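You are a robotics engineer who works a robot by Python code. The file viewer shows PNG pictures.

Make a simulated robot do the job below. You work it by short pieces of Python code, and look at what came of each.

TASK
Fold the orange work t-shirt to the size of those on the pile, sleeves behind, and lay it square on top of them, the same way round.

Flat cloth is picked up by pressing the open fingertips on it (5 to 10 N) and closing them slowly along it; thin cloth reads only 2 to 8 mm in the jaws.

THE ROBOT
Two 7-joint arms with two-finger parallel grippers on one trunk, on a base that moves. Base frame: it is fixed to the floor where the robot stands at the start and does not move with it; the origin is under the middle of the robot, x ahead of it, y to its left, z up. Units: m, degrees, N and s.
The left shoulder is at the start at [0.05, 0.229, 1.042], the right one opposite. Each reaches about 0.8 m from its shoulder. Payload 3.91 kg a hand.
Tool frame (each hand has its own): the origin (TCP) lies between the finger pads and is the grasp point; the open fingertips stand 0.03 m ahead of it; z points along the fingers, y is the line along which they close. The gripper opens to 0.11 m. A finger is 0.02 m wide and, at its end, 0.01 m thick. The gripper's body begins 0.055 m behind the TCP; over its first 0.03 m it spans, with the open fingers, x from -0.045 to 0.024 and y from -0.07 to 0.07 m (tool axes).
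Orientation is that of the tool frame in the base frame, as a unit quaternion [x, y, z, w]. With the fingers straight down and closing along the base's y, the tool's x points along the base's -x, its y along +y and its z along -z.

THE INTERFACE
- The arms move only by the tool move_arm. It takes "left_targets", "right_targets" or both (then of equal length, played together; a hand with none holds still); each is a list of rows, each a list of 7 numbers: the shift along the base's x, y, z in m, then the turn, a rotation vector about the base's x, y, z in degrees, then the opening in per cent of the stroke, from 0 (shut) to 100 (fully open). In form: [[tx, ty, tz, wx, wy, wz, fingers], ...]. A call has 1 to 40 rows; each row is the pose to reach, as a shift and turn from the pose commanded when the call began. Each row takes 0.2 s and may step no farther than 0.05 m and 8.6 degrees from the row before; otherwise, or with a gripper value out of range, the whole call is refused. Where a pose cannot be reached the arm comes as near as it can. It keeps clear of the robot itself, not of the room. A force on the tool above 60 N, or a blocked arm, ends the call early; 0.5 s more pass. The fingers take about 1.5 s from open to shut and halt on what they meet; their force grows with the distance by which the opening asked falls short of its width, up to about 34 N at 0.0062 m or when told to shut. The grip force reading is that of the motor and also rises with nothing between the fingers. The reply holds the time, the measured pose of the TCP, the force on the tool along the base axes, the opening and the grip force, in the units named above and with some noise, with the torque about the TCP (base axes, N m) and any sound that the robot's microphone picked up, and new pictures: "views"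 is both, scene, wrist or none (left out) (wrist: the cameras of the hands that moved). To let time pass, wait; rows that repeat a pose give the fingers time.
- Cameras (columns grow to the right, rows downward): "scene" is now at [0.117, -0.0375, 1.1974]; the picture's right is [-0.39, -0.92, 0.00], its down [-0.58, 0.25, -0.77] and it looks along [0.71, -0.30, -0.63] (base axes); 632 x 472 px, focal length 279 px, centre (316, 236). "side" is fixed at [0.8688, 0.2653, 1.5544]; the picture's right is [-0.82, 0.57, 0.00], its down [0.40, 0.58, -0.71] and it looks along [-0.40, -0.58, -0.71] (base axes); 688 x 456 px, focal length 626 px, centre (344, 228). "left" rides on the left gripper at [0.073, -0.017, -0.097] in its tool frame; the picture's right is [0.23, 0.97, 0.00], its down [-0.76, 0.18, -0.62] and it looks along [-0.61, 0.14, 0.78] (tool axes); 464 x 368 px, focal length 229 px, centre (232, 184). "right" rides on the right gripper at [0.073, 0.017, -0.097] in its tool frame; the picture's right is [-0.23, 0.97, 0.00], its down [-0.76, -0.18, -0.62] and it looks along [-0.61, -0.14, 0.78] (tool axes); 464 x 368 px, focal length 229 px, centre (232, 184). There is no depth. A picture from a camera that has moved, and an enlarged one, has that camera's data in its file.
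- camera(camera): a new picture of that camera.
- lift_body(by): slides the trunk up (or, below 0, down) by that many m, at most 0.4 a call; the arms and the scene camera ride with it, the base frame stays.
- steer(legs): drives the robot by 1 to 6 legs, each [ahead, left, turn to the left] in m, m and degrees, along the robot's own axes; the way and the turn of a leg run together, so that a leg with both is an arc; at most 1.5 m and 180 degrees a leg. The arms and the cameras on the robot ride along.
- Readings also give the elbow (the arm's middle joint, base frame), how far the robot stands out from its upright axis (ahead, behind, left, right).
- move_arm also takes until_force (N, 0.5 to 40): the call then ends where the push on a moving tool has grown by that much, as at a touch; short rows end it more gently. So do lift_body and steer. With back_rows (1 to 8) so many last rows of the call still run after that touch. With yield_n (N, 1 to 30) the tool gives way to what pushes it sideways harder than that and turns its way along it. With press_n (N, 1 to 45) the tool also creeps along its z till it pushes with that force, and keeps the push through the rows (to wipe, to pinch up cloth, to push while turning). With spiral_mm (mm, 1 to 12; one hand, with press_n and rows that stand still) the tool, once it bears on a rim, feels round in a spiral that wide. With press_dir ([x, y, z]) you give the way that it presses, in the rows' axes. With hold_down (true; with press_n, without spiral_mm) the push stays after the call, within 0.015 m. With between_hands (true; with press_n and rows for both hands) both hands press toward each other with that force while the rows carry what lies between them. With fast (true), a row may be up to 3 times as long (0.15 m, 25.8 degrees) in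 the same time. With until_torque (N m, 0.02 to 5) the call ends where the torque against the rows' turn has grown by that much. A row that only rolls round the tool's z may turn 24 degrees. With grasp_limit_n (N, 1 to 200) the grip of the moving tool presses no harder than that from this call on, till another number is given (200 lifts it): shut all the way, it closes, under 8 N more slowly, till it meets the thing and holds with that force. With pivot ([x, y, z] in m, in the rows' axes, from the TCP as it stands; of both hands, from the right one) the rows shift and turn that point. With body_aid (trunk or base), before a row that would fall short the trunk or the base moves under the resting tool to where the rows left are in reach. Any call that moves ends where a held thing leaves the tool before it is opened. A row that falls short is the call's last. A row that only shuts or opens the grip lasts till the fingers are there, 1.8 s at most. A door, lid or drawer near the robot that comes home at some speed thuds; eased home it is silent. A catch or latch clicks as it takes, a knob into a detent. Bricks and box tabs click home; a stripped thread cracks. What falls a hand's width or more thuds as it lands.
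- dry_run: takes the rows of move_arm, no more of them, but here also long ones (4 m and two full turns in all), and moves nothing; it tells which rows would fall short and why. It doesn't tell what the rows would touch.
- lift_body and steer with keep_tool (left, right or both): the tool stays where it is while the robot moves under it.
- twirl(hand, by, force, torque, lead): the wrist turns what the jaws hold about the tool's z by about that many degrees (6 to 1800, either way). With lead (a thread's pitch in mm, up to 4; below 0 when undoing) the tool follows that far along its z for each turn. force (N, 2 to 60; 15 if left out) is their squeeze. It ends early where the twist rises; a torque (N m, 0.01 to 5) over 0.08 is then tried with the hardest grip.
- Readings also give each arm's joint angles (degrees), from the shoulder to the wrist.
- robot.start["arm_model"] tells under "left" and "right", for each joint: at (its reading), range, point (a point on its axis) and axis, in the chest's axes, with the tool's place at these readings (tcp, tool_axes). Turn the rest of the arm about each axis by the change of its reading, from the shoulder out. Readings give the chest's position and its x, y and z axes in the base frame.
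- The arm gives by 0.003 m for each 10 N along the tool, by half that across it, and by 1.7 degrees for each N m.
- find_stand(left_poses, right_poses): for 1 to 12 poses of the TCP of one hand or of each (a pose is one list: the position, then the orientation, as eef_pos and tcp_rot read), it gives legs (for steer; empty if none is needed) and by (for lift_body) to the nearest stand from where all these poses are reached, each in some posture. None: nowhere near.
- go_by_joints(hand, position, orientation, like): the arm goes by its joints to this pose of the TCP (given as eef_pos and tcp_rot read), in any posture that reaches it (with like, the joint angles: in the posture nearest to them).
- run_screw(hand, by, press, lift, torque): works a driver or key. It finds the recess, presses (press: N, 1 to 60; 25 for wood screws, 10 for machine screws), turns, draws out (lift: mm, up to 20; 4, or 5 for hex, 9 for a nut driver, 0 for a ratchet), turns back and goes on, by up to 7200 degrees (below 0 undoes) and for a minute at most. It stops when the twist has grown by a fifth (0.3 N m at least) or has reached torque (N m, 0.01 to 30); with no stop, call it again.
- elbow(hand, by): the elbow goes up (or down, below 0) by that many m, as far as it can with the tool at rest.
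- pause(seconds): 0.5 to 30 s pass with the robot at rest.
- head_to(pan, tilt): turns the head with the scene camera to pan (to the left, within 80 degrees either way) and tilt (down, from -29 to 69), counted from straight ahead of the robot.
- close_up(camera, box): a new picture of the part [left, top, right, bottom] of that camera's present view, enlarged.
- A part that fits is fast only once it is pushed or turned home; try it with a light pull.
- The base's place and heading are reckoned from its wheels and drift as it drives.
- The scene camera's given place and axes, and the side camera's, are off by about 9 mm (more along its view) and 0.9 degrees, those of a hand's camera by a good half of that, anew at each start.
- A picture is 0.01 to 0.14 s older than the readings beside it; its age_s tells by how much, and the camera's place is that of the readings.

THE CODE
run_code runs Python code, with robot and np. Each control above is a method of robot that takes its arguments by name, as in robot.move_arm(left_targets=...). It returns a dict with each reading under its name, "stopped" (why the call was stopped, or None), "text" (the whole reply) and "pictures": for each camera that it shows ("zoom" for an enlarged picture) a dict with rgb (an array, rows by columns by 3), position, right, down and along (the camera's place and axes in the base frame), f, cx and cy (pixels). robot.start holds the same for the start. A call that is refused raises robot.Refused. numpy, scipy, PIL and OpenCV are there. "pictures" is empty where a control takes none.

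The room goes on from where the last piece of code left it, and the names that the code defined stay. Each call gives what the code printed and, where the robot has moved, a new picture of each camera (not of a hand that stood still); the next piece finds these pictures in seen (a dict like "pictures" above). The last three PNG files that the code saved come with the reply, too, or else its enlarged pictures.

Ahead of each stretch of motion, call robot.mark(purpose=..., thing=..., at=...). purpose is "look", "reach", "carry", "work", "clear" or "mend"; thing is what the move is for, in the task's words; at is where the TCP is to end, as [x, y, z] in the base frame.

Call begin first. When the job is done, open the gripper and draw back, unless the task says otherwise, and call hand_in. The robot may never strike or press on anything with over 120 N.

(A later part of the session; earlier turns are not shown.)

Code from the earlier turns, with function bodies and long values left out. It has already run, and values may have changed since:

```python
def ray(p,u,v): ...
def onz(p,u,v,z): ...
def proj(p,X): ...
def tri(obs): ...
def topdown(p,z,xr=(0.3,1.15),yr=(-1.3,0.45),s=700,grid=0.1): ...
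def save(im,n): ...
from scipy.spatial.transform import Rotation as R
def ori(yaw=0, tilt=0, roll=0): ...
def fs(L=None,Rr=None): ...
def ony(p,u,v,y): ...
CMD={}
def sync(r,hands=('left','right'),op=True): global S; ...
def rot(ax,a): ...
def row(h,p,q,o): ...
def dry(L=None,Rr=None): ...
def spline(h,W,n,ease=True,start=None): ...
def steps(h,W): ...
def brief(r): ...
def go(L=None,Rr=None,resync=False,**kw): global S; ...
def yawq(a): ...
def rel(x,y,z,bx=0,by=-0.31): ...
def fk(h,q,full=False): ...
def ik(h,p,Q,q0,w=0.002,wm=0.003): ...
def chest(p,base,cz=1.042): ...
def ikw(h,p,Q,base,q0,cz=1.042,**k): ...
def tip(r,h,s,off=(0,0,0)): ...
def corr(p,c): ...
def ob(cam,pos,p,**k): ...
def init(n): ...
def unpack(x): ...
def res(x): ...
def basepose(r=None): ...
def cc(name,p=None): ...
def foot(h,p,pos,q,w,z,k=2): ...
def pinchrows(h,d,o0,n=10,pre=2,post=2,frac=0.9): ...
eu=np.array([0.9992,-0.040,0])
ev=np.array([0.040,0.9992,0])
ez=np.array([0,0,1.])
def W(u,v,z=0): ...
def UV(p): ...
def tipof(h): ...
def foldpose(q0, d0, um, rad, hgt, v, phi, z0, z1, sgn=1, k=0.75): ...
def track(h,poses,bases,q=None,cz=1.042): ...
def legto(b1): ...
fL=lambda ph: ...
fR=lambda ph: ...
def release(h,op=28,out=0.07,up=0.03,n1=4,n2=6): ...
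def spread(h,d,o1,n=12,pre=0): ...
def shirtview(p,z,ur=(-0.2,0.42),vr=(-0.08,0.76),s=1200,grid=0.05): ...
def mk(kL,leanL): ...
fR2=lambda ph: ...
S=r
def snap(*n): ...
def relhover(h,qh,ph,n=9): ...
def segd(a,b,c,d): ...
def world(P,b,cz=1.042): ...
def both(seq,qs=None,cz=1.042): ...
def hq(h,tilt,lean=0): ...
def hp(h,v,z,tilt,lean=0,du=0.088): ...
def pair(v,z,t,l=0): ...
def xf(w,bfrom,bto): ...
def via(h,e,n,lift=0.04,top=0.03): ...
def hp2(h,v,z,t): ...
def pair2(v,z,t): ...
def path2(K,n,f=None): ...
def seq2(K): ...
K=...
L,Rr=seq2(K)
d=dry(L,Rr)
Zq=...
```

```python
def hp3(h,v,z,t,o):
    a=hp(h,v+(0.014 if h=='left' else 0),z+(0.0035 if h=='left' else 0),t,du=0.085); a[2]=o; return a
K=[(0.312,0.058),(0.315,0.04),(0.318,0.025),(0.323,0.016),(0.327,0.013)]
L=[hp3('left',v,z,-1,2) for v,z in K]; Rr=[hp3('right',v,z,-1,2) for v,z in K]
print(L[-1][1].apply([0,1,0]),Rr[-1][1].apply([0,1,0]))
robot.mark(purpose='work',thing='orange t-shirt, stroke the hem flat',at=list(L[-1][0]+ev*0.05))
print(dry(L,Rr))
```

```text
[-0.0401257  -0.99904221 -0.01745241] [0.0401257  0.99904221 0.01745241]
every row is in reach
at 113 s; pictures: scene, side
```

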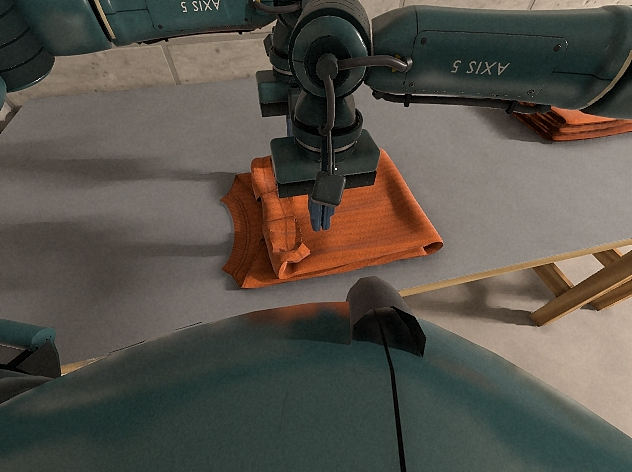

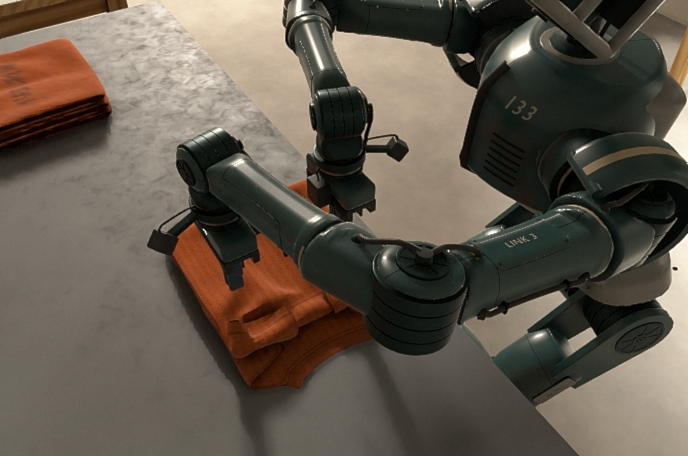

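```python
L=[hp3('left',v,z,0.7,2) for v,z in K]; Rr=[hp3('right',v,z,0.7,2) for v,z in K]
r=go(L,Rr)
r=go([CMD['left']]*5,[CMD['right']]*5,press_n=3,resync=True)
r=go(spread('left',ev,100,n=13),spread('right',ev,100,n=13),press_n=3,resync=True)
```

```text
left err 0.0009 0.1
right err 0.0008 0.3
t 114.5 stopped None base [0.1629, -0.1663, -24.9] chest [0.164, -0.1691, 1.0417]
left [0.6788, -0.2538, 0.8465] F [0.3, 0.2, 0.5] w 0.0026 gf 0.0 J [97.7, 32.5, -101.8, 89.9, -83.3, 81.8, 78.8] el [0.6139, 0.039, 1.0739]
right [0.509, -0.2606, 0.8432] F [0.0, 0.1, 0.5] w 0.002 gf 0.0 J [94.3, 4.6, -95.6, 100.7, -87.0, 84.8, -107.1] el [0.3908, -0.533, 1.0631]
wall 6.1
["left joints allow a turn about the tool's z of: [250.0, -90.0]", "right joints allow a turn about the tool's z of: [280.0, -60.0]"]
left err 0.0037 0.1
right err 0.0029 0.2
t 115.9 stopped None base [0.1629, -0.1663, -24.9] chest [0.1638, -0.1692, 1.0417]
left [0.6785, -0.2543, 0.843] F [0.7, 0.2, 1.3] w 0.0026 gf 0.1 J [97.3, 32.4, -101.9, 89.8, -83.6, 81.4, 78.9] el [0.614, 0.0391, 1.0721]
right [0.5087, -0.2611, 0.8401] F [0.0, -0.3, 1.7] w 0.002 gf 0.1 J [94.0, 4.7, -95.9, 100.7, -87.4, 84.5, -107.1] el [0.3911, -0.5337, 1.0611]
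wall 11.2
["left joints allow a turn about the tool's z of: [250.0, -90.0]", "right joints allow a turn about the tool's z of: [280.0, -60.0]"]
left err 0.0008 0.1
right err 0.0025 0.2
t 119.0 stopped None base [0.1628, -0.1663, -24.9] chest [0.1637, -0.1693, 1.0417]
left [0.6816, -0.2005, 0.8424] F [0.4, -0.6, 1.2] w 0.1099 gf 0.1 J [97.9, 42.0, -102.4, 97.2, -84.9, 81.6, 76.7] el [0.606, 0.0899, 1.0708]
right [0.5113, -0.2072, 0.8369] F [-0.3, -0.8, 2.5] w 0.1099 gf 0.1 J [93.4, -4.9, -95.6, 94.4, -87.3, 84.8, -103.7] el [0.4099, -0.4859, 1.0578]
wall 28.3
["left joints allow a turn about the tool's z of: [240.0, -90.0]", "right joints allow a turn about the tool's z of: [290.0, -60.0]"]
at 119 s; pictures: scene, right, left, side
```

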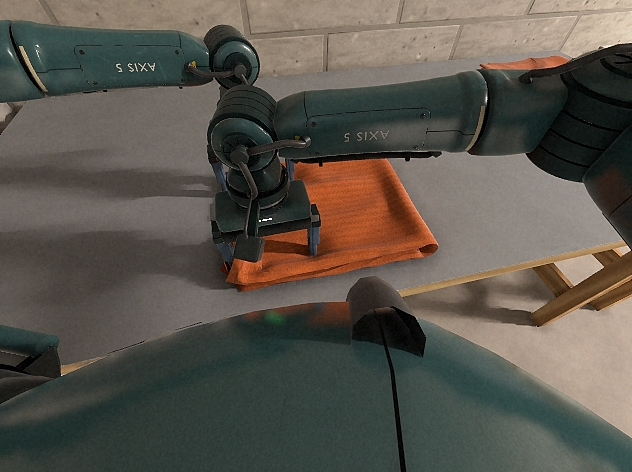

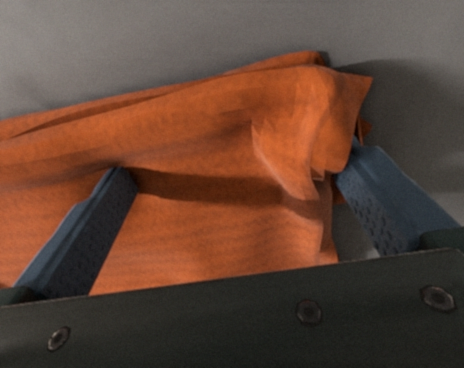

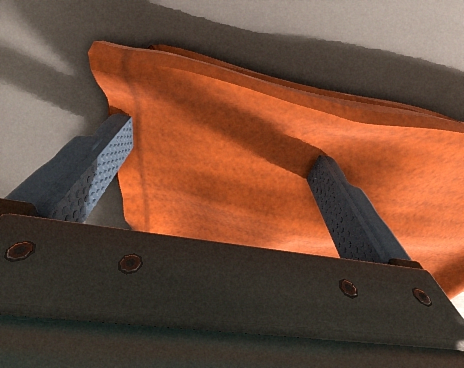

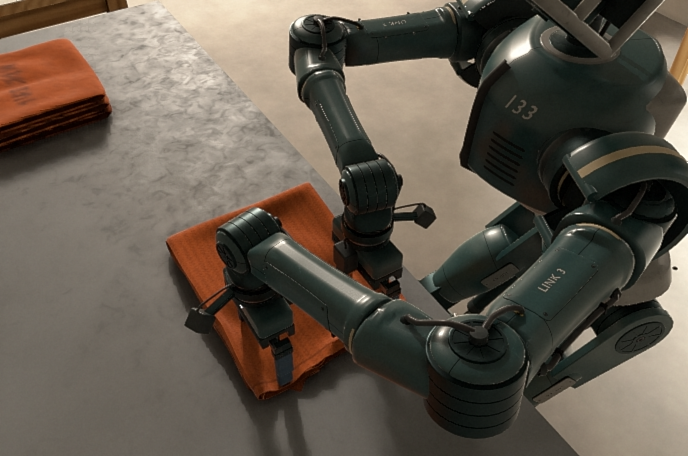

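```python
Zr=robot.close_up(camera='right',box=[220,30,440,280])['pictures']['zoom']
Zs=robot.close_up(camera='scene',box=[195,215,305,305])['pictures']['zoom']
Zt=robot.close_up(camera='side',box=[240,290,420,410])['pictures']['zoom']
```

```text
at 119 s; pictures: 193_zoom.png, 194_zoom.png, 195_zoom.png
```

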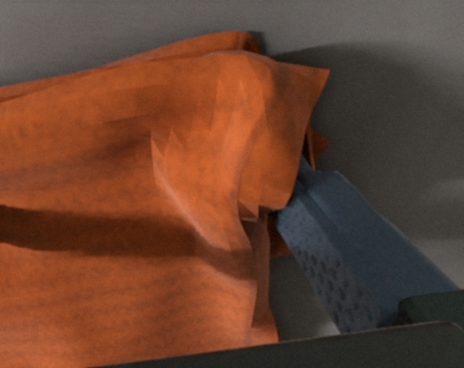

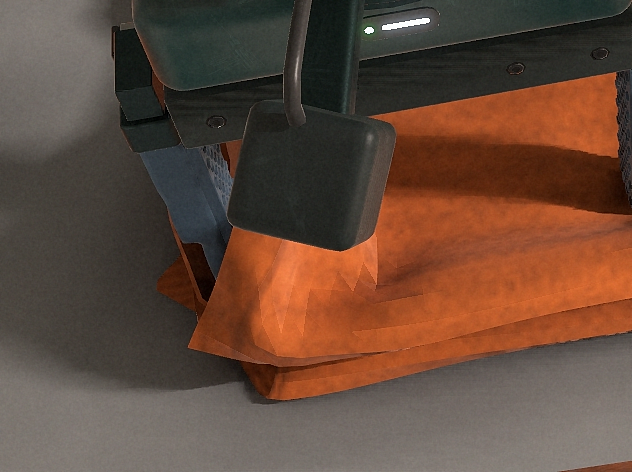

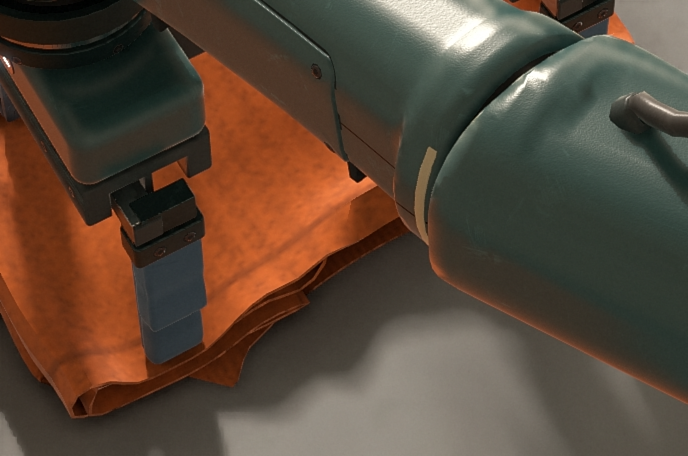

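```python
robot.mark(purpose='clear',thing='orange t-shirt, hem',at=list(CMD['right'][0]+ez*0.055))
L=spline('left',[[CMD['left'][0]+ez*0.055,CMD['left'][1],100]],6); Rr=spline('right',[[CMD['right'][0]+ez*0.055+ev*0.004,CMD['right'][1],100]],6)
r=go(L,Rr)
Zs=robot.close_up(camera='scene',box=[195,195,335,305])['pictures']['zoom']
```

```text
left err 0.001 0.2
right err 0.0004 0.4
t 120.6 stopped None base [0.1629, -0.1663, -24.9] chest [0.1639, -0.1692, 1.0417]
left [0.6809, -0.1999, 0.8969] F [0.8, 0.4, 0.3] w 0.1099 gf 0.2 J [102.8, 42.2, -99.1, 96.8, -80.6, 87.8, 76.3] el [0.6029, 0.092, 1.0921]
right [0.5114, -0.2032, 0.8915] F [0.1, 0.3, -0.2] w 0.1099 gf 0.1 J [98.1, -5.1, -89.9, 93.6, -82.1, 89.5, -104.0] el [0.408, -0.483, 1.0849]
wall 10.2
["left joints allow a turn about the tool's z of: [250.0, -110.0]", "right joints allow a turn about the tool's z of: [300.0, -60.0]"]
at 121 s; pictures: scene, right, left, side, 197_zoom.png
```

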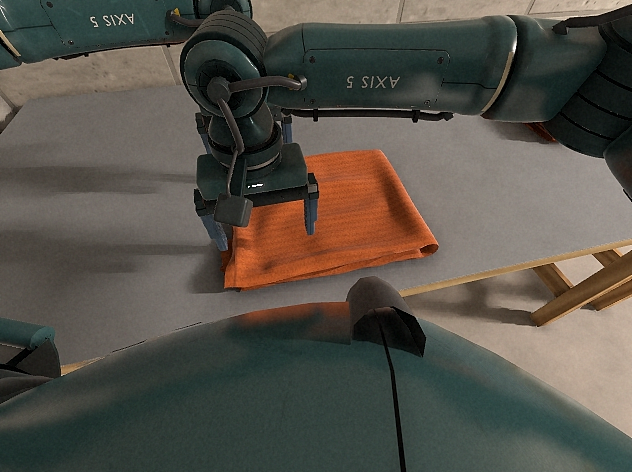

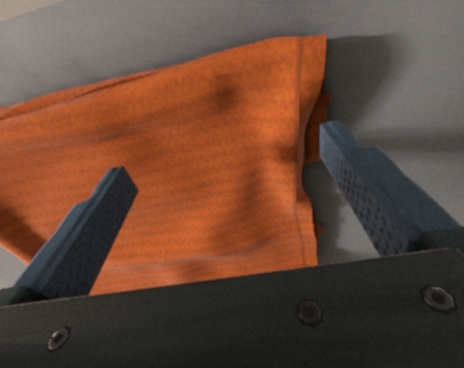

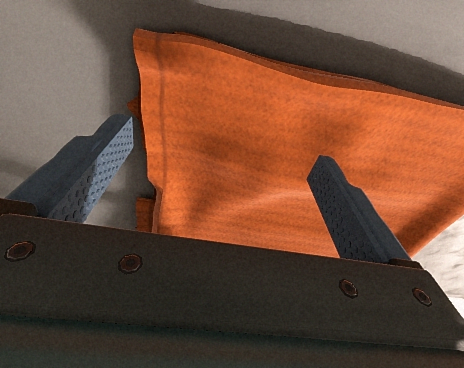

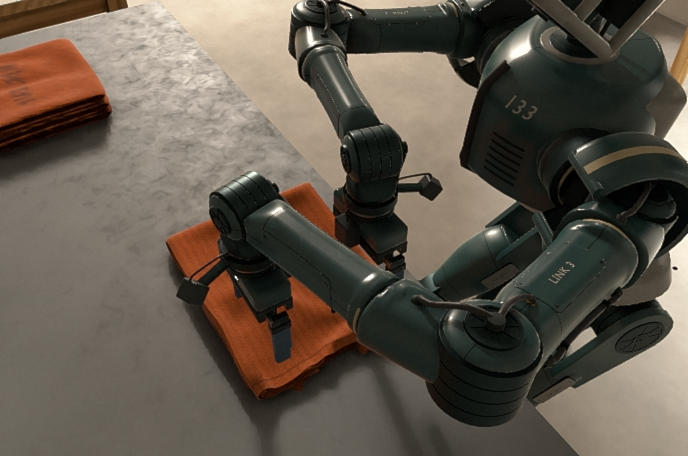

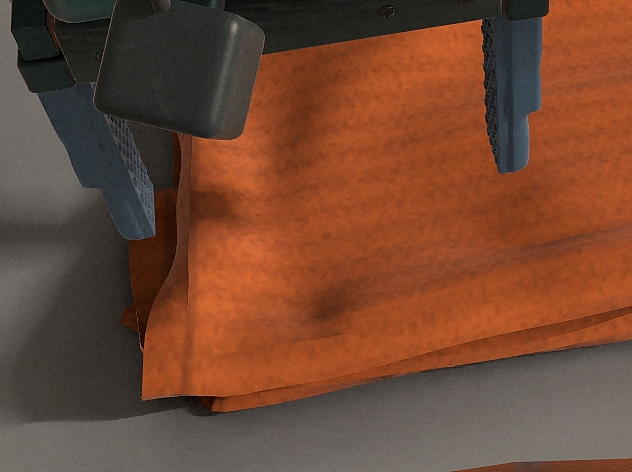

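```python
im=[shirtview(cc(k),0.818,ur=(-0.17,0.17),vr=(0.08,0.52),s=1300) for k in ('scene','side','left','right')]
save(np.vstack([np.hstack(im[:2]),np.hstack(im[2:])]),'c.png')
Zt=robot.close_up(camera='side',box=[220,300,380,410])['pictures']['zoom']; save(Zt['rgb'],'a.png')
Zu=robot.close_up(camera='scene',box=[340,135,470,275])['pictures']['zoom']; save(Zu['rgb'],'b.png')
```

```text
at 121 s; pictures: c.png, a.png, b.png
```

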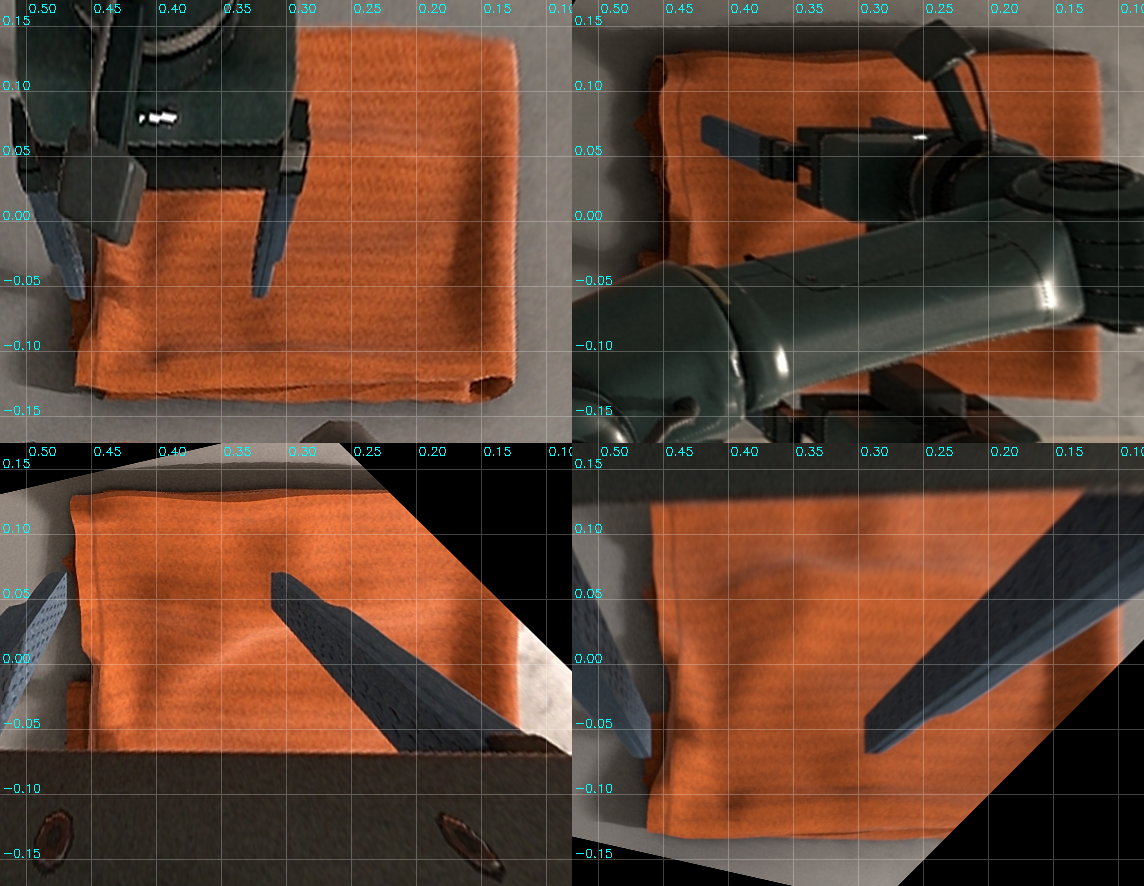

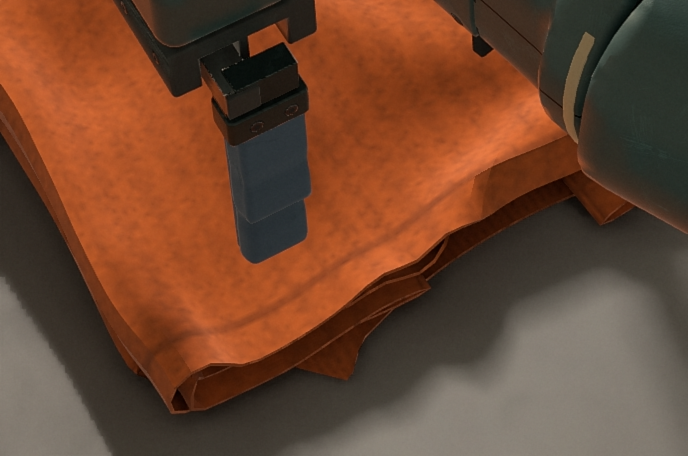

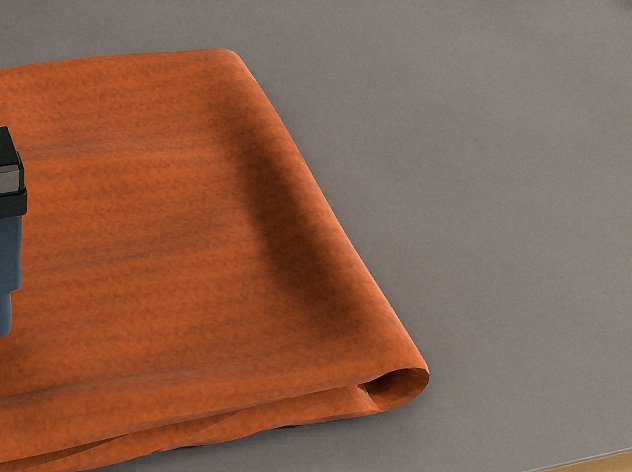

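```python
def carrypose(h,c,yaw,tilt,flipR=False,du=0.085):
    # c: centre between the fingertips; yaw: turn since the pick; tilt: fingers toward the far-hand-left normal
    Rz=rot(ez,yaw); s=1 if h=='left' else -1
    q0=yawq(177.7) if (h=='left' or flipR) else yawq(-2.3)
    q=Rz*rot(eu,-tilt)*q0
    return [np.array(c)+Rz.apply(eu)*s*du-q.apply([0,0,0.03]),q,0]
print(carrypose('left',[0,0,0],90,60)[1].apply([0,0,1]),carrypose('left',[0,0,0],90,0)[0])
bC=(0.154,-0.41,-25); bP=(0.235,-1.02,-2.3)
def rb(b,x,y,z): return rot(ez,b[2]).apply([x,y,0])+[b[0],b[1],z]
for flip in (False,True):
    print('flipR',flip)
    cp=lambda c,y,t:(carrypose('left',c,y,t),carrypose('right',c,y,t,flip))
    qs={h:list(S[h+'_joint angles']) for h in ('left','right')}
    if flip: qs['right'][6]+=180
    qs=both([('pick',bC,*cp(W(0,0.16,0.02),0,0)),('up',bC,*cp(W(0,0.2,0.2),0,5))],qs)
    qs=both([('trunk',bC,*cp(W(0,0.2,0.4),0,5)),('t1',bC,*cp(rb(bC,0.47,0.1,1.2),22,15)),('t2',bC,*cp(rb(bC,0.5,0.05,1.2),45,30)),('t3',bC,*cp(rb(bC,0.55,0,1.2),67.3,45)),
      ('at pile',bP,*cp(rb(bP,0.55,0,1.2),90,45)),('far',bP,*cp([0.98,-1.035,1.18],90,45)),('half',bP,*cp([0.84,-1.03,1.02],90,55)),('down',bP,*cp([0.69,-1.025,0.87],90,68)),('stroke',bP,*cp([0.71,-1.025,0.87],90,0))],qs,cz=1.242)
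```

```text
[ 0.86533231 -0.03464101 -0.5       ] [0.0034   0.084932 0.03    ]
flipR False
pick l [97, 43, -100, 98, -85, 84, 77] e0.000 el[0.6, -0.15, 1.07] | r [93, -8, -93, 92, -87, 87, -103] e0.000 el[0.4, -0.71, 1.06] |  arms 0.161 chest 0.305
up l [113, 49, -90, 94, -71, 102, 71] e0.000 el[0.57, -0.11, 1.13] | r [106, -21, -71, 73, -80, 112, -105] e0.000 el[0.4, -0.64, 1.13] |  arms 0.159 chest 0.290
trunk l [114, 49, -91, 94, -71, 101, 71] e0.000 el[0.57, -0.11, 1.33] | r [111, -20, -75, 73, -75, 107, -106] e0.000 el[0.39, -0.64, 1.35] |  arms 0.161 chest 0.289
t1 l [113, 39, -92, 86, -74, 88, 94] e0.000 el[0.58, -0.16, 1.34] | r [112, 1, -83, 85, -80, 108, -140] e0.000 el[0.37, -0.75, 1.36] |  arms 0.171 chest 0.344
t2 l [117, 42, -97, 103, -87, 73, 130] e0.000 el[0.58, -0.14, 1.35] | r [121, 14, -97, 99, -89, 95, -165] e0.000 el[0.32, -0.8, 1.4] |  arms 0.170 chest 0.347
t3 l [108, 31, -90, 108, -116, 84, 168] e0.000 el[0.59, -0.21, 1.33] | r [154, 7, -146, 111, -93, 34, -171] e0.005 el[0.23, -0.73, 1.51] |  arms 0.168 chest 0.342
at pile l [108, 31, -90, 108, -116, 84, 168] e0.000 el[0.56, -0.66, 1.33] | r [154, 7, -146, 111, -93, 34, -171] e0.005 el[0.42, -1.28, 1.51] |  arms 0.168 chest 0.342
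far l [99, 13, -88, 54, -116, 65, 136] e0.000 el[0.6, -0.76, 1.29] | r [125, 2, -146, 73, -108, 30, -171] e0.024 el[0.54, -1.26, 1.41] |  arms 0.174 chest 0.382
half l [73, 32, -86, 104, -160, 74, 171] e0.000 el[0.56, -0.66, 1.16] | r [118, 5, -145, 101, -141, 50, -140] e0.000 el[0.56, -1.28, 1.37] |  arms 0.169 chest 0.382
down l [57, 38, -91, 116, -163, 75, 171] e0.037 el[0.52, -0.63, 1.1] | r [85, -2, -146, 109, -163, 95, -121] e0.010 el[0.58, -1.24, 1.2] |  arms 0.177 chest 0.301
stroke l [71, 27, -90, 87, -107, 80, 152] e0.000 el[0.57, -0.68, 1.15] | r [108, 4, -146, 99, -94, 34, -171] e0.020 el[0.58, -1.27, 1.32] |  arms 0.176 chest 0.383
flipR True
pick l [97, 43, -100, 98, -85, 84, 77] e0.000 el[0.6, -0.15, 1.07] | r [93, -8, -93, 92, -87, 87, 77] e0.000 el[0.4, -0.71, 1.06] |  arms 0.161 chest 0.305
up l [113, 49, -90, 94, -71, 102, 71] e0.000 el[0.57, -0.11, 1.13] | r [119, -18, -84, 73, -64, 100, 71] e0.000 el[0.38, -0.64, 1.18] |  arms 0.159 chest 0.290
trunk l [114, 49, -91, 94, -71, 101, 71] e0.000 el[0.57, -0.11, 1.33] | r [120, -18, -84, 73, -63, 99, 70] e0.000 el[0.38, -0.64, 1.39] |  arms 0.161 chest 0.289
t1 l [113, 39, -92, 86, -74, 88, 94] e0.000 el[0.58, -0.16, 1.34] | r [121, 1, -93, 85, -71, 100, 37] e0.000 el[0.35, -0.74, 1.4] |  arms 0.171 chest 0.340
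t2 l [117, 42, -97, 103, -87, 73, 130] e0.000 el[0.58, -0.14, 1.35] | r [124, 13, -99, 99, -87, 92, 15] e0.000 el[0.31, -0.79, 1.41] |  arms 0.167 chest 0.343
t3 l [108, 31, -90, 108, -116, 84, 168] e0.000 el[0.59, -0.21, 1.33] | r [124, 29, -109, 108, -107, 71, -6] e0.000 el[0.26, -0.86, 1.39] |  arms 0.170 chest 0.378
at pile l [108, 31, -90, 108, -116, 84, 168] e0.000 el[0.56, -0.66, 1.33] | r [123, 29, -108, 108, -108, 72, -7] e0.000 el[0.51, -1.39, 1.39] |  arms 0.168 chest 0.378
far l [99, 13, -88, 54, -116, 65, 136] e0.000 el[0.6, -0.76, 1.29] | r [106, 8, -103, 50, -104, 59, -41] e0.000 el[0.57, -1.29, 1.32] |  arms 0.170 chest 0.408
half l [73, 32, -86, 104, -160, 74, 171] e0.000 el[0.56, -0.66, 1.16] | r [94, 24, -112, 101, -150, 68, 10] e0.000 el[0.56, -1.37, 1.25] |  arms 0.168 chest 0.399
down l [57, 38, -91, 116, -163, 75, 171] e0.037 el[0.52, -0.63, 1.1] | r [85, -2, -146, 109, -163, 95, 59] e0.010 el[0.58, -1.24, 1.2] |  arms 0.177 chest 0.301
stroke l [71, 27, -90, 87, -107, 80, 152] e0.000 el[0.57, -0.68, 1.15] | r [102, 8, -139, 85, -68, 46, -28] e0.000 el[0.58, -1.29, 1.29] |  arms 0.174 chest 0.413
at 121 s; pictures: none, as the robot has not moved
```

```python
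def carrypose(h,c,yaw,tilt,flipR=False,du=0.085,lean=0):
    Rz=rot(ez,yaw); s=1 if h=='left' else -1
    q0=yawq(177.7) if (h=='left' or flipR) else yawq(-2.3)
    q=Rz*rot(eu,-tilt)*rot(ev,s*lean)*q0
    return [np.array(c)+Rz.apply(eu)*s*du-q.apply([0,0,0.03]),q,0]
bC=(0.12,-0.41,-25); bP=(0.21,-1.02,-2.3)
for flip,lean,cz in ((False,20,1.12),(True,20,1.12),(True,15,1.042)):
    print('flipR',flip,lean,cz)
    cp=lambda c,y,t:(carrypose('left',c,y,t,lean=lean),carrypose('right',c,y,t,flip,lean=lean))
    qs={h:list(S[h+'_joint angles']) for h in ('left','right')}
    if flip: qs['right'][6]+=180
    qs=both([('pick',bC,*cp(W(0,0.16,0.02),0,0)),('up',bC,*cp(W(0,0.17,0.2),0,5))],qs)
    qs=both([('top',bC,*cp(W(0,0.17,0.36),0,10)),('t1',bC,*cp(rb(bC,0.49,0.09,1.19),22,22)),('t2',bC,*cp(rb(bC,0.52,0.05,1.2),45,35)),('t3',bC,*cp(rb(bC,0.57,0,1.2),67.3,45)),
      ('far',bP,*cp([0.98,-1.035,1.18],90,55)),('half',bP,*cp([0.84,-1.03,1.02],90,58)),('down',bP,*cp([0.69,-1.025,0.87],90,62)),('stroke',bP,*cp([0.71,-1.025,0.87],90,0))],qs,cz=cz)
```

```text
flipR False 20 1.12
pick l [96, 33, -104, 67, -65, 94, 55] e0.000 el[0.57, -0.2, 1.07] | r [107, -9, -105, 102, -97, 68, -89] e0.000 el[0.36, -0.7, 1.13] |  arms 0.214 chest 0.270
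up l [107, 34, -89, 61, -62, 114, 57] e0.000 el[0.56, -0.19, 1.12] | r [125, -9, -89, 89, -76, 85, -104] e0.000 el[0.32, -0.68, 1.22] |  arms 0.209 chest 0.283
top l [123, 29, -109, 50, -44, 114, 49] e0.000 el[0.53, -0.2, 1.27] | r [134, -13, -85, 76, -70, 96, -114] e0.000 el[0.3, -0.65, 1.33] |  arms 0.192 chest 0.291
t1 l [124, 28, -106, 53, -40, 95, 71] e0.000 el[0.53, -0.21, 1.27] | r [133, 10, -89, 90, -76, 93, -148] e0.000 el[0.26, -0.76, 1.33] |  arms 0.232 chest 0.347
t2 l [130, 41, -105, 81, -52, 68, 101] e0.000 el[0.52, -0.13, 1.27] | r [130, 24, -91, 102, -90, 84, -171] e0.007 el[0.23, -0.83, 1.31] |  arms 0.236 chest 0.360
t3 l [138, 35, -113, 95, -76, 52, 143] e0.000 el[0.5, -0.15, 1.31] | r [160, 21, -146, 110, -103, 19, -171] e0.023 el[0.13, -0.78, 1.39] |  arms 0.226 chest 0.381
far l [115, 15, -111, 44, -66, 41, 107] e0.000 el[0.55, -0.74, 1.24] | r [130, 10, -146, 67, -116, 6, -171] e0.024 el[0.49, -1.3, 1.3] |  arms 0.236 chest 0.403
half l [106, 41, -109, 104, -135, 39, 170] e0.000 el[0.52, -0.61, 1.18] | r [130, 21, -143, 102, -151, 24, -145] e0.000 el[0.48, -1.36, 1.3] |  arms 0.229 chest 0.417
down l [-7, -16, -1, 129, -163, 65, 69] e0.004 el[0.25, -0.88, 0.82] | r [86, 43, -109, 128, -163, 61, -171] e0.015 el[0.48, -1.46, 1.1] |  arms 0.238 chest 0.257
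stroke l [45, 14, -25, 91, -128, 114, 130] e0.000 el[0.5, -0.74, 0.92] | r [123, 18, -146, 110, -96, 18, -171] e0.029 el[0.51, -1.35, 1.27] |  arms 0.230 chest 0.400
flipR True 20 1.12
pick l [96, 33, -104, 67, -65, 94, 55] e0.000 el[0.57, -0.2, 1.07] | r [107, -9, -105, 102, -97, 68, 91] e0.000 el[0.36, -0.7, 1.13] |  arms 0.214 chest 0.270
up l [107, 34, -89, 61, -62, 114, 57] e0.000 el[0.56, -0.19, 1.12] | r [125, -9, -89, 89, -76, 86, 76] e0.000 el[0.32, -0.68, 1.22] |  arms 0.210 chest 0.283
top l [123, 29, -109, 50, -44, 114, 49] e0.000 el[0.53, -0.2, 1.27] | r [133, -13, -85, 76, -70, 96, 66] e0.000 el[0.3, -0.65, 1.32] |  arms 0.192 chest 0.292
t1 l [124, 28, -106, 53, -40, 95, 71] e0.000 el[0.53, -0.21, 1.27] | r [134, 10, -90, 90, -76, 93, 32] e0.000 el[0.26, -0.76, 1.33] |  arms 0.233 chest 0.347
t2 l [130, 41, -105, 81, -52, 68, 101] e0.000 el[0.52, -0.13, 1.27] | r [130, 24, -90, 99, -88, 84, 3] e0.000 el[0.23, -0.83, 1.31] |  arms 0.235 chest 0.372
t3 l [138, 35, -113, 95, -76, 52, 143] e0.000 el[0.5, -0.15, 1.31] | r [122, 38, -91, 95, -90, 65, -35] e0.000 el[0.19, -0.89, 1.26] |  arms 0.236 chest 0.436
far l [115, 15, -111, 44, -66, 41, 107] e0.000 el[0.55, -0.74, 1.24] | r [108, 12, -91, 41, -88, 48, -68] e0.000 el[0.54, -1.31, 1.21] |  arms 0.233 chest 0.418
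half l [106, 41, -109, 104, -135, 39, 170] e0.000 el[0.52, -0.61, 1.18] | r [99, 38, -99, 102, -136, 45, -13] e0.000 el[0.5, -1.44, 1.16] |  arms 0.229 chest 0.442
down l [-7, -16, -1, 129, -163, 65, 69] e0.004 el[0.25, -0.88, 0.82] | r [-8, -22, -2, 127, -163, 63, -118] e0.008 el[0.24, -1.13, 0.83] |  arms 0.248 chest 0.235
stroke l [45, 14, -25, 91, -128, 114, 130] e0.000 el[0.5, -0.74, 0.92] | r [45, 10, -26, 90, -131, 114, -49] e0.000 el[0.48, -1.31, 0.92] |  arms 0.238 chest 0.394
flipR True 15 1.042
pick l [97, 36, -104, 73, -69, 90, 58] e0.000 el[0.57, -0.18, 1.07] | r [102, -8, -101, 98, -95, 74, 84] e0.000 el[0.37, -0.71, 1.1] |  arms 0.222 chest 0.286
up l [114, 36, -101, 67, -58, 106, 57] e0.000 el[0.55, -0.17, 1.15] | r [123, -11, -88, 84, -73, 89, 72] e0.000 el[0.33, -0.67, 1.21] |  arms 0.210 chest 0.291
top l [139, 15, -146, 38, -16, 114, 35] e0.003 el[0.48, -0.25, 1.26] | r [138, -19, -80, 53, -67, 109, 54] e0.000 el[0.29, -0.61, 1.26] |  arms 0.131 chest 0.288
t1 l [136, 15, -130, 34, -21, 102, 63] e0.000 el[0.49, -0.26, 1.25] | r [138, 2, -86, 69, -72, 106, 21] e0.000 el[0.26, -0.72, 1.27] |  arms 0.220 chest 0.358
t2 l [151, 26, -133, 68, -26, 69, 90] e0.000 el[0.45, -0.18, 1.28] | r [134, 16, -85, 81, -84, 96, -6] e0.000 el[0.24, -0.79, 1.25] |  arms 0.216 chest 0.392
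t3 l [156, 20, -132, 81, -49, 51, 129] e0.000 el[0.42, -0.2, 1.31] | r [127, 29, -85, 81, -88, 78, -40] e0.000 el[0.21, -0.85, 1.21] |  arms 0.210 chest 0.413
far l [118, 2, -110, 18, -61, 55, 98] e0.000 el[0.55, -0.81, 1.18] | r [115, -6, -80, 8, -91, 59, -83] e0.001 el[0.53, -1.21, 1.17] |  arms 0.219 chest 0.355
half l [123, 36, -116, 102, -120, 42, 168] e0.000 el[0.5, -0.63, 1.18] | r [118, 33, -110, 100, -122, 48, -11] e0.000 el[0.49, -1.41, 1.16] |  arms 0.217 chest 0.428
down l [66, 50, -79, 136, -163, 72, 171] e0.004 el[0.48, -0.58, 0.96] | r [113, 31, -129, 134, -163, 68, 34] e0.002 el[0.5, -1.41, 1.14] |  arms 0.214 chest 0.292
stroke l [89, 35, -81, 91, -83, 86, 146] e0.000 el[0.54, -0.64, 1.04] | r [121, 23, -128, 89, -47, 57, -45] e0.000 el[0.5, -1.37, 1.18] |  arms 0.216 chest 0.436
at 121 s; pictures: none, as the robot has not moved
```

```python
bC=(0.13,-0.41,-25); bP=(0.145,-1.02,-2.3); lean=15; cz=1.14
cp=lambda c,y,t,l=None:(carrypose('left',c,y,t,lean=lean if l is None else l),carrypose('right',c,y,t,True,lean=lean if l is None else l))
seqA=[('pick',bC,*cp(W(0,0.16,0.02),0,0)),('up',bC,*cp(W(0,0.17,0.15),0,5))]
seqB=[('up2',bC,*cp(W(0,0.17,0.25),0,5)),('top',bC,*cp(W(0,0.17,0.37),0,12)),('t1',bC,*cp(rb(bC,0.49,0.09,1.19),22,25)),('t2',bC,*cp(rb(bC,0.53,0.05,1.2),45,42)),('t3',bC,*cp(rb(bC,0.62,0,1.2),67.3,58)),
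      ('far',bP,*cp([0.96,-1.035,1.2],90,72)),('far2',bP,*cp([0.96,-1.035,1.16],90,72)),('half',bP,*cp([0.84,-1.03,1.02],90,62)),('down',bP,*cp([0.69,-1.025,0.87],90,50)),('rel',bP,*cp([0.63,-1.025,0.89],90,45)),('stroke',bP,*cp([0.73,-1.025,0.87],90,0,8))]
qs={h:list(S[h+'_joint angles']) for h in ('left','right')}; qs['right'][6]+=180
qs=both(seqA,qs); qs=both(seqB,qs,cz=cz)
b0=basepose()
def rl(seq,dz): 
    L=[];Rr=[]
    for n,b,a,c in seq:
        for w,T in ((a,L),(c,Rr)):
            x=xf(w,b,b0); x[0]=x[0]-ez*dz; T.append(x)
    return L,Rr
La,Ra=rl(seqA,0); Lb,Rb=rl(seqB,cz-1.042)
pre=[[CMD['right'][0]+ez*0.02,rot(ez,-90)*CMD['right'][1],50]]
print(dry([CMD['left']]+La+Lb,pre+Ra+Rb))
```

```text
pick l [96, 37, -102, 76, -70, 90, 61] e0.000 el[0.58, -0.18, 1.06] | r [102, -8, -101, 100, -96, 75, 86] e0.000 el[0.38, -0.71, 1.1] |  arms 0.221 chest 0.278
up l [110, 39, -100, 75, -60, 100, 59] e0.000 el[0.56, -0.16, 1.13] | r [119, -10, -91, 91, -77, 85, 78] e0.000 el[0.35, -0.68, 1.19] |  arms 0.214 chest 0.279
up2 l [110, 39, -100, 75, -60, 100, 59] e0.000 el[0.56, -0.16, 1.22] | r [119, -10, -91, 91, -77, 85, 78] e0.000 el[0.35, -0.68, 1.29] |  arms 0.214 chest 0.279
top l [117, 36, -92, 63, -56, 111, 58] e0.000 el[0.55, -0.17, 1.26] | r [133, -15, -85, 73, -67, 100, 65] e0.000 el[0.31, -0.64, 1.34] |  arms 0.206 chest 0.289
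t1 l [117, 34, -90, 65, -56, 91, 79] e0.000 el[0.55, -0.18, 1.26] | r [133, 6, -91, 89, -77, 97, 33] e0.000 el[0.28, -0.75, 1.35] |  arms 0.215 chest 0.336
t2 l [119, 45, -91, 91, -72, 65, 111] e0.000 el[0.54, -0.12, 1.25] | r [131, 21, -95, 101, -94, 85, 7] e0.000 el[0.24, -0.82, 1.33] |  arms 0.215 chest 0.355
t3 l [125, 35, -105, 97, -108, 52, 156] e0.000 el[0.54, -0.17, 1.29] | r [120, 35, -98, 97, -110, 56, -25] e0.000 el[0.22, -0.88, 1.27] |  arms 0.214 chest 0.433
far l [106, 14, -99, 44, -103, 28, 124] e0.000 el[0.5, -0.75, 1.22] | r [104, 10, -95, 40, -109, 31, -54] e0.000 el[0.48, -1.3, 1.21] |  arms 0.219 chest 0.415
far2 l [103, 16, -100, 48, -112, 26, 132] e0.000 el[0.5, -0.74, 1.2] | r [102, 11, -98, 45, -116, 28, -45] e0.000 el[0.49, -1.3, 1.2] |  arms 0.208 chest 0.419
half l [96, 34, -103, 89, -142, 39, 168] e0.000 el[0.48, -0.65, 1.16] | r [96, 29, -102, 87, -144, 42, -10] e0.000 el[0.46, -1.4, 1.17] |  arms 0.215 chest 0.457
down l [66, 45, -87, 114, -159, 56, 171] e0.000 el[0.43, -0.6, 1.05] | r [82, 37, -106, 112, -159, 56, 7] e0.000 el[0.43, -1.43, 1.1] |  arms 0.220 chest 0.381
rel l [65, 48, -84, 127, -153, 66, 171] e0.000 el[0.41, -0.58, 1.05] | r [84, 41, -105, 125, -152, 63, 7] e0.000 el[0.42, -1.45, 1.11] |  arms 0.215 chest 0.331
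stroke l [79, 19, -78, 61, -97, 86, 130] e0.000 el[0.5, -0.72, 1.09] | r [91, 14, -104, 58, -76, 74, -48] e0.000 el[0.49, -1.32, 1.14] |  arms 0.193 chest 0.433
right hand would fall short: row 2, 3 (row 2: joint 7 at its end (1 is at the shoulder); short by 0.027 m and 106.0 degrees; another posture of the arm reaches the last pose; with body_aid the robot looks for a place from which the rows are in reach)
at 121 s; pictures: scene, side
```

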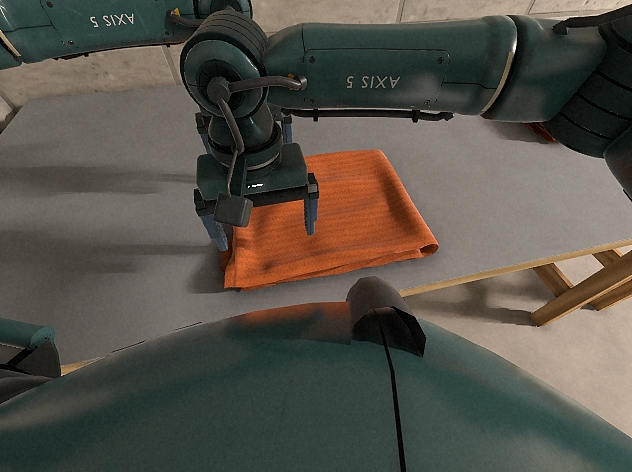

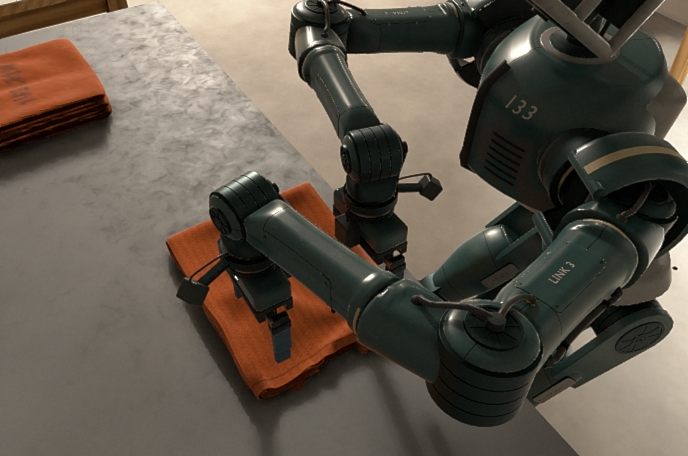

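```python
def rowsfor(h,Wp):
    out=[];prev=np.zeros(3)
    for w in Wp:
        r=row(h,*w); v=np.array(r[3:6]); n=np.linalg.norm(v)
        if n>90:
            alt=v*(n-360)/n
            if np.linalg.norm(alt-prev)<np.linalg.norm(v-prev): v=alt
        r[3:6]=list(map(float,v)); prev=v; out.append(r)
    return out
b0=basepose()
HL,HR=cp(W(-0.001,0.143,0.065),0,0); HL[0]=HL[0]+ev*0.0065+ez*0.0035; HL[2]=HR[2]=52
eL=xf(HL,bC,b0); eR=xf(HR,bC,b0)
n=24; t=np.arange(1,n+1)/n; t=0.75*t+0.25*(3*t*t-2*t**3)
L=spline('left',[eL],n)
p,q,o=CMD['right']; rest=eR[1]*(rot(ez,-179)*q).inv()
Rr=[[p+(eR[0]-p)*s+ez*0.01*np.sin(np.pi*s),R.from_rotvec(rest.as_rotvec()*s)*rot(ez,-179*s)*q,o+(52-o)*min(1,2*s)] for s in t]
print(steps('left',L),steps('right',Rr),rowsfor('right',Rr)[-1])
d=robot.dry_run(left_targets=rowsfor('left',L),right_targets=rowsfor('right',Rr))['text']; print(d)
robot.mark(purpose='reach',thing='orange t-shirt, fold of the packet',at=list(HL[0]))
if 'every row' in d:
    r=robot.move_arm(left_targets=rowsfor('left',L),right_targets=rowsfor('right',Rr)); sync(r); brief(r)
    print(eL[0],eR[0])
    r=robot.steer(legs=[legto(bC)]); sync(r); brief(r); print(basepose())
    print(UV(tipof('left')),UV(tipof('right')))
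```

```text
(np.float64(0.0016), np.float64(0.78)) (np.float64(0.0013), np.float64(8.46)) [0.01449763147371086, -0.0009530404969175787, 0.0020777747886719933, 23.459012278888697, -2.358235630478545, -178.53912910241775, 52.0]
every row is in reach
t 126.0 stopped None base [0.1629, -0.1663, -24.9] chest [0.164, -0.1692, 1.0418]
left [0.711, -0.2046, 0.8966] F [0.5, 0.2, 0.3] w 0.0568 gf 0.0 J [98.6, 35.5, -97.2, 75.2, -69.3, 96.6, 63.0] el [0.612, 0.055, 1.079]
right [0.526, -0.2037, 0.8936] F [-1.1, 0.9, 0.1] w 0.0571 gf 0.2 J [106.1, -3.7, -96.2, 101.8, -90.7, 78.1, 83.7] el [0.3979, -0.4871, 1.125]
[ 0.71159894 -0.20495566  0.89747777] [ 0.52595763 -0.20415624  0.89397777]
t 128.8 stopped None base [0.1278, -0.4136, -24.7] chest [0.1271, -0.412, 1.0419]
left [0.6744, -0.4451, 0.8965] F [0.3, 0.3, 0.2] w 0.0568 gf 0.1 J [98.6, 35.5, -97.2, 75.2, -69.3, 96.6, 63.0] el [0.5737, -0.1859, 1.079]
right [0.489, -0.4457, 0.8936] F [-1.0, 0.8, -0.1] w 0.0571 gf 0.0 J [106.1, -3.6, -96.2, 102.0, -90.8, 78.1, 83.6] el [0.3631, -0.7299, 1.125]
(0.1271, -0.412, -24.709509693169178)
[0.0807 0.1503 0.0675] [-0.089   0.1423  0.0646]
at 129 s; pictures: scene, right, left, side
```

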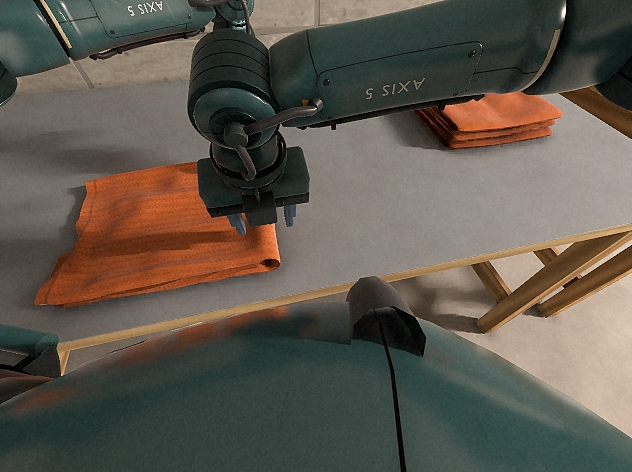

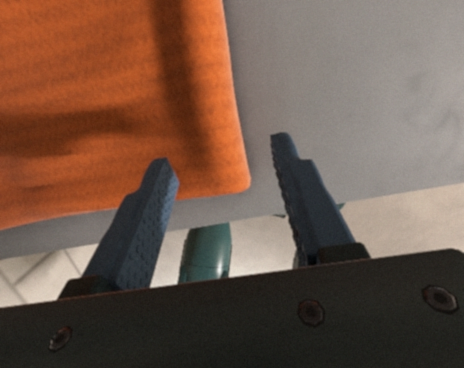

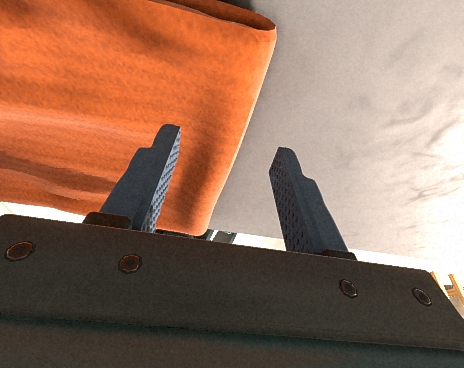

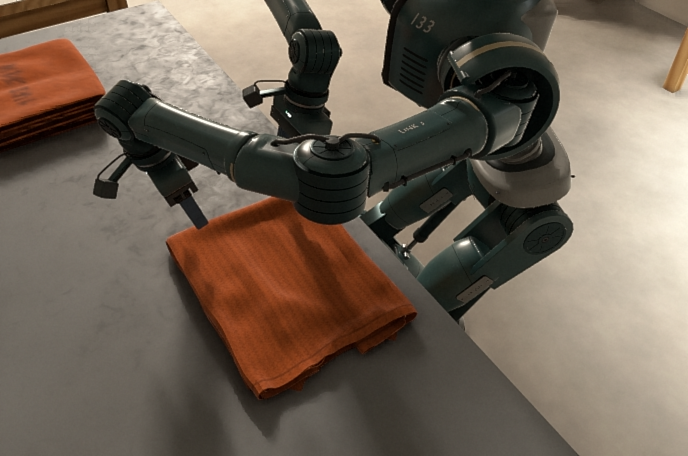

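```python
Zv=robot.close_up(camera='scene',box=[225,220,305,285])['pictures']['zoom']
for uv in [(277,28),(206,234),(242,132)]: print('L',UV(onz(cc('left'),*uv,0.815)))
for uv in [(250,186),(222,0),(235,100)]: print('R',UV(onz(cc('right'),*uv,0.815)))
print('S',UV(onz(cc('scene'),281,263,0.815)))
im=[shirtview(cc(k),0.815,ur=(-0.17,0.17),vr=(0.08,0.52),s=1300) for k in ('scene','side','left','right')]
save(np.vstack([np.hstack(im[:2]),np.hstack(im[2:])]),'c.png'); save(Zv['rgb'],'a.png')
```

```text
L [0.1334 0.138  0.015 ]
L [-0.1605  0.1376  0.015 ]
L [0.054  0.1372 0.015 ]
R [-0.1336  0.1284  0.015 ]
R [0.0004 0.1229 0.015 ]
R [-0.0613  0.1269  0.015 ]
S [-0.1268  0.1345  0.015 ]
at 129 s; pictures: c.png, a.png
```

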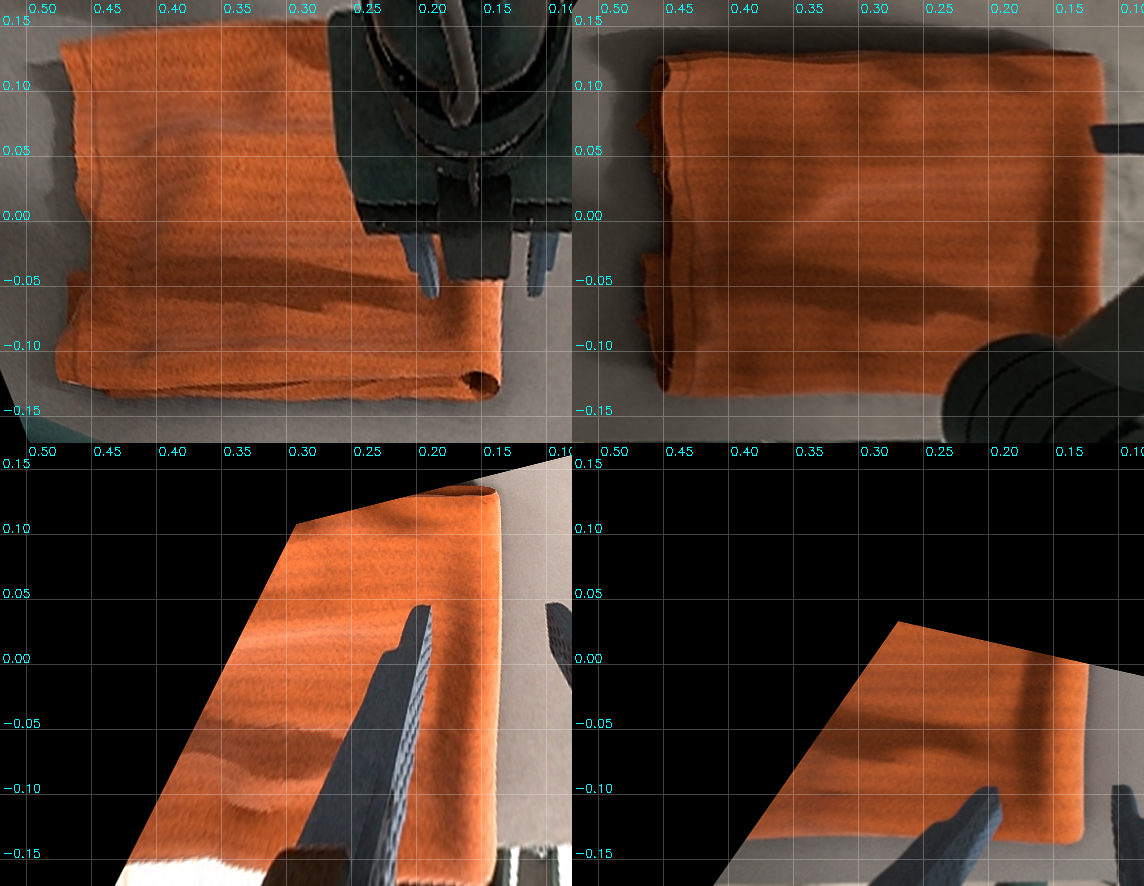

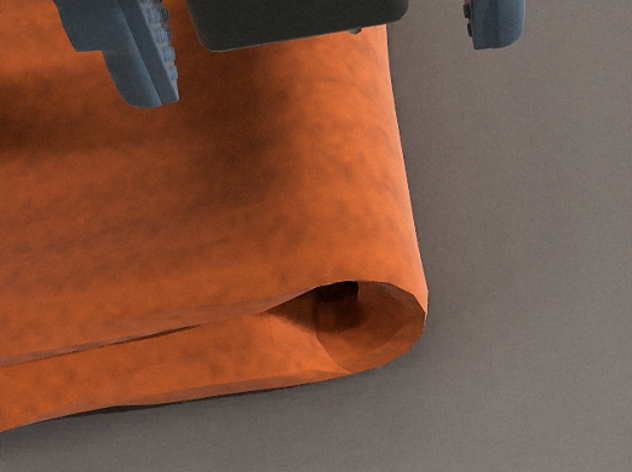

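```python
OFF={'left':ev*0.007+ez*0.0013,'right':-ez*0.0023}
def gp(h,v,z,t,o,u=-0.001):
    w=carrypose(h,W(u,v,z),0,t,True,lean=15); w[0]=w[0]+OFF[h]; w[2]=o; return w
L=spline('left',[gp('left',0.152,0.035,-5,52),gp('left',0.1535,0.0085,-5,52)],7)
Rr=spline('right',[gp('right',0.152,0.035,-5,52),gp('right',0.1535,0.0085,-5,52)],7)
print(L[-1][1].apply([0,0,1]),L[-1][1].apply([0,1,0]))
def closing(h,oa,ob,n):
    out=[]
    for o in np.linspace(oa,ob,n+1)[1:]:
        tr=(52-o)/100*0.11; s=(52-o)/44
        out.append(gp(h,0.1535+min(tr,0.049)/2*0.92,0.0085+0.087*min(tr,0.049)/2+0.011*min(1,s)**1.5,-5,o))
    return out
L+=closing('left',52,26,6); Rr+=closing('right',52,26,6)
d=dry(L,Rr); print(d)
robot.mark(purpose='work',thing='orange t-shirt, grip the packet by its fold',at=list(L[-1][0]))
if 'every row' in d:
    r=go(L,Rr)
    Zv=robot.close_up(camera='scene',box=[215,205,315,285])['pictures']['zoom']
```

```text
[-0.25524447  0.09447137 -0.96225019] [-0.03997521 -0.99539529 -0.08712173]
every row is in reach
left err 0.0003 0.2
right err 0.0009 0.2
t 131.8 stopped None base [0.1277, -0.4139, -24.7] chest [0.127, -0.4125, 1.0419]
left [0.6785, -0.4248, 0.845] F [0.3, -0.2, 0.8] w 0.0264 gf 0.5 J [94.7, 35.8, -100.5, 75.2, -73.7, 95.1, 61.8] el [0.576, -0.185, 1.0598]
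right [0.4925, -0.4248, 0.8418] F [-0.6, 0.3, 0.1] w 0.0271 gf 0.6 J [99.4, -5.4, -100.5, 101.2, -98.2, 70.8, 87.5] el [0.3731, -0.724, 1.089]
wall 15.4
["left joints allow a turn about the tool's z of: [230.0, -110.0]", "right joints allow a turn about the tool's z of: [110.0, -260.0]"]
at 132 s; pictures: scene, right, left, side, 210_zoom.png
```

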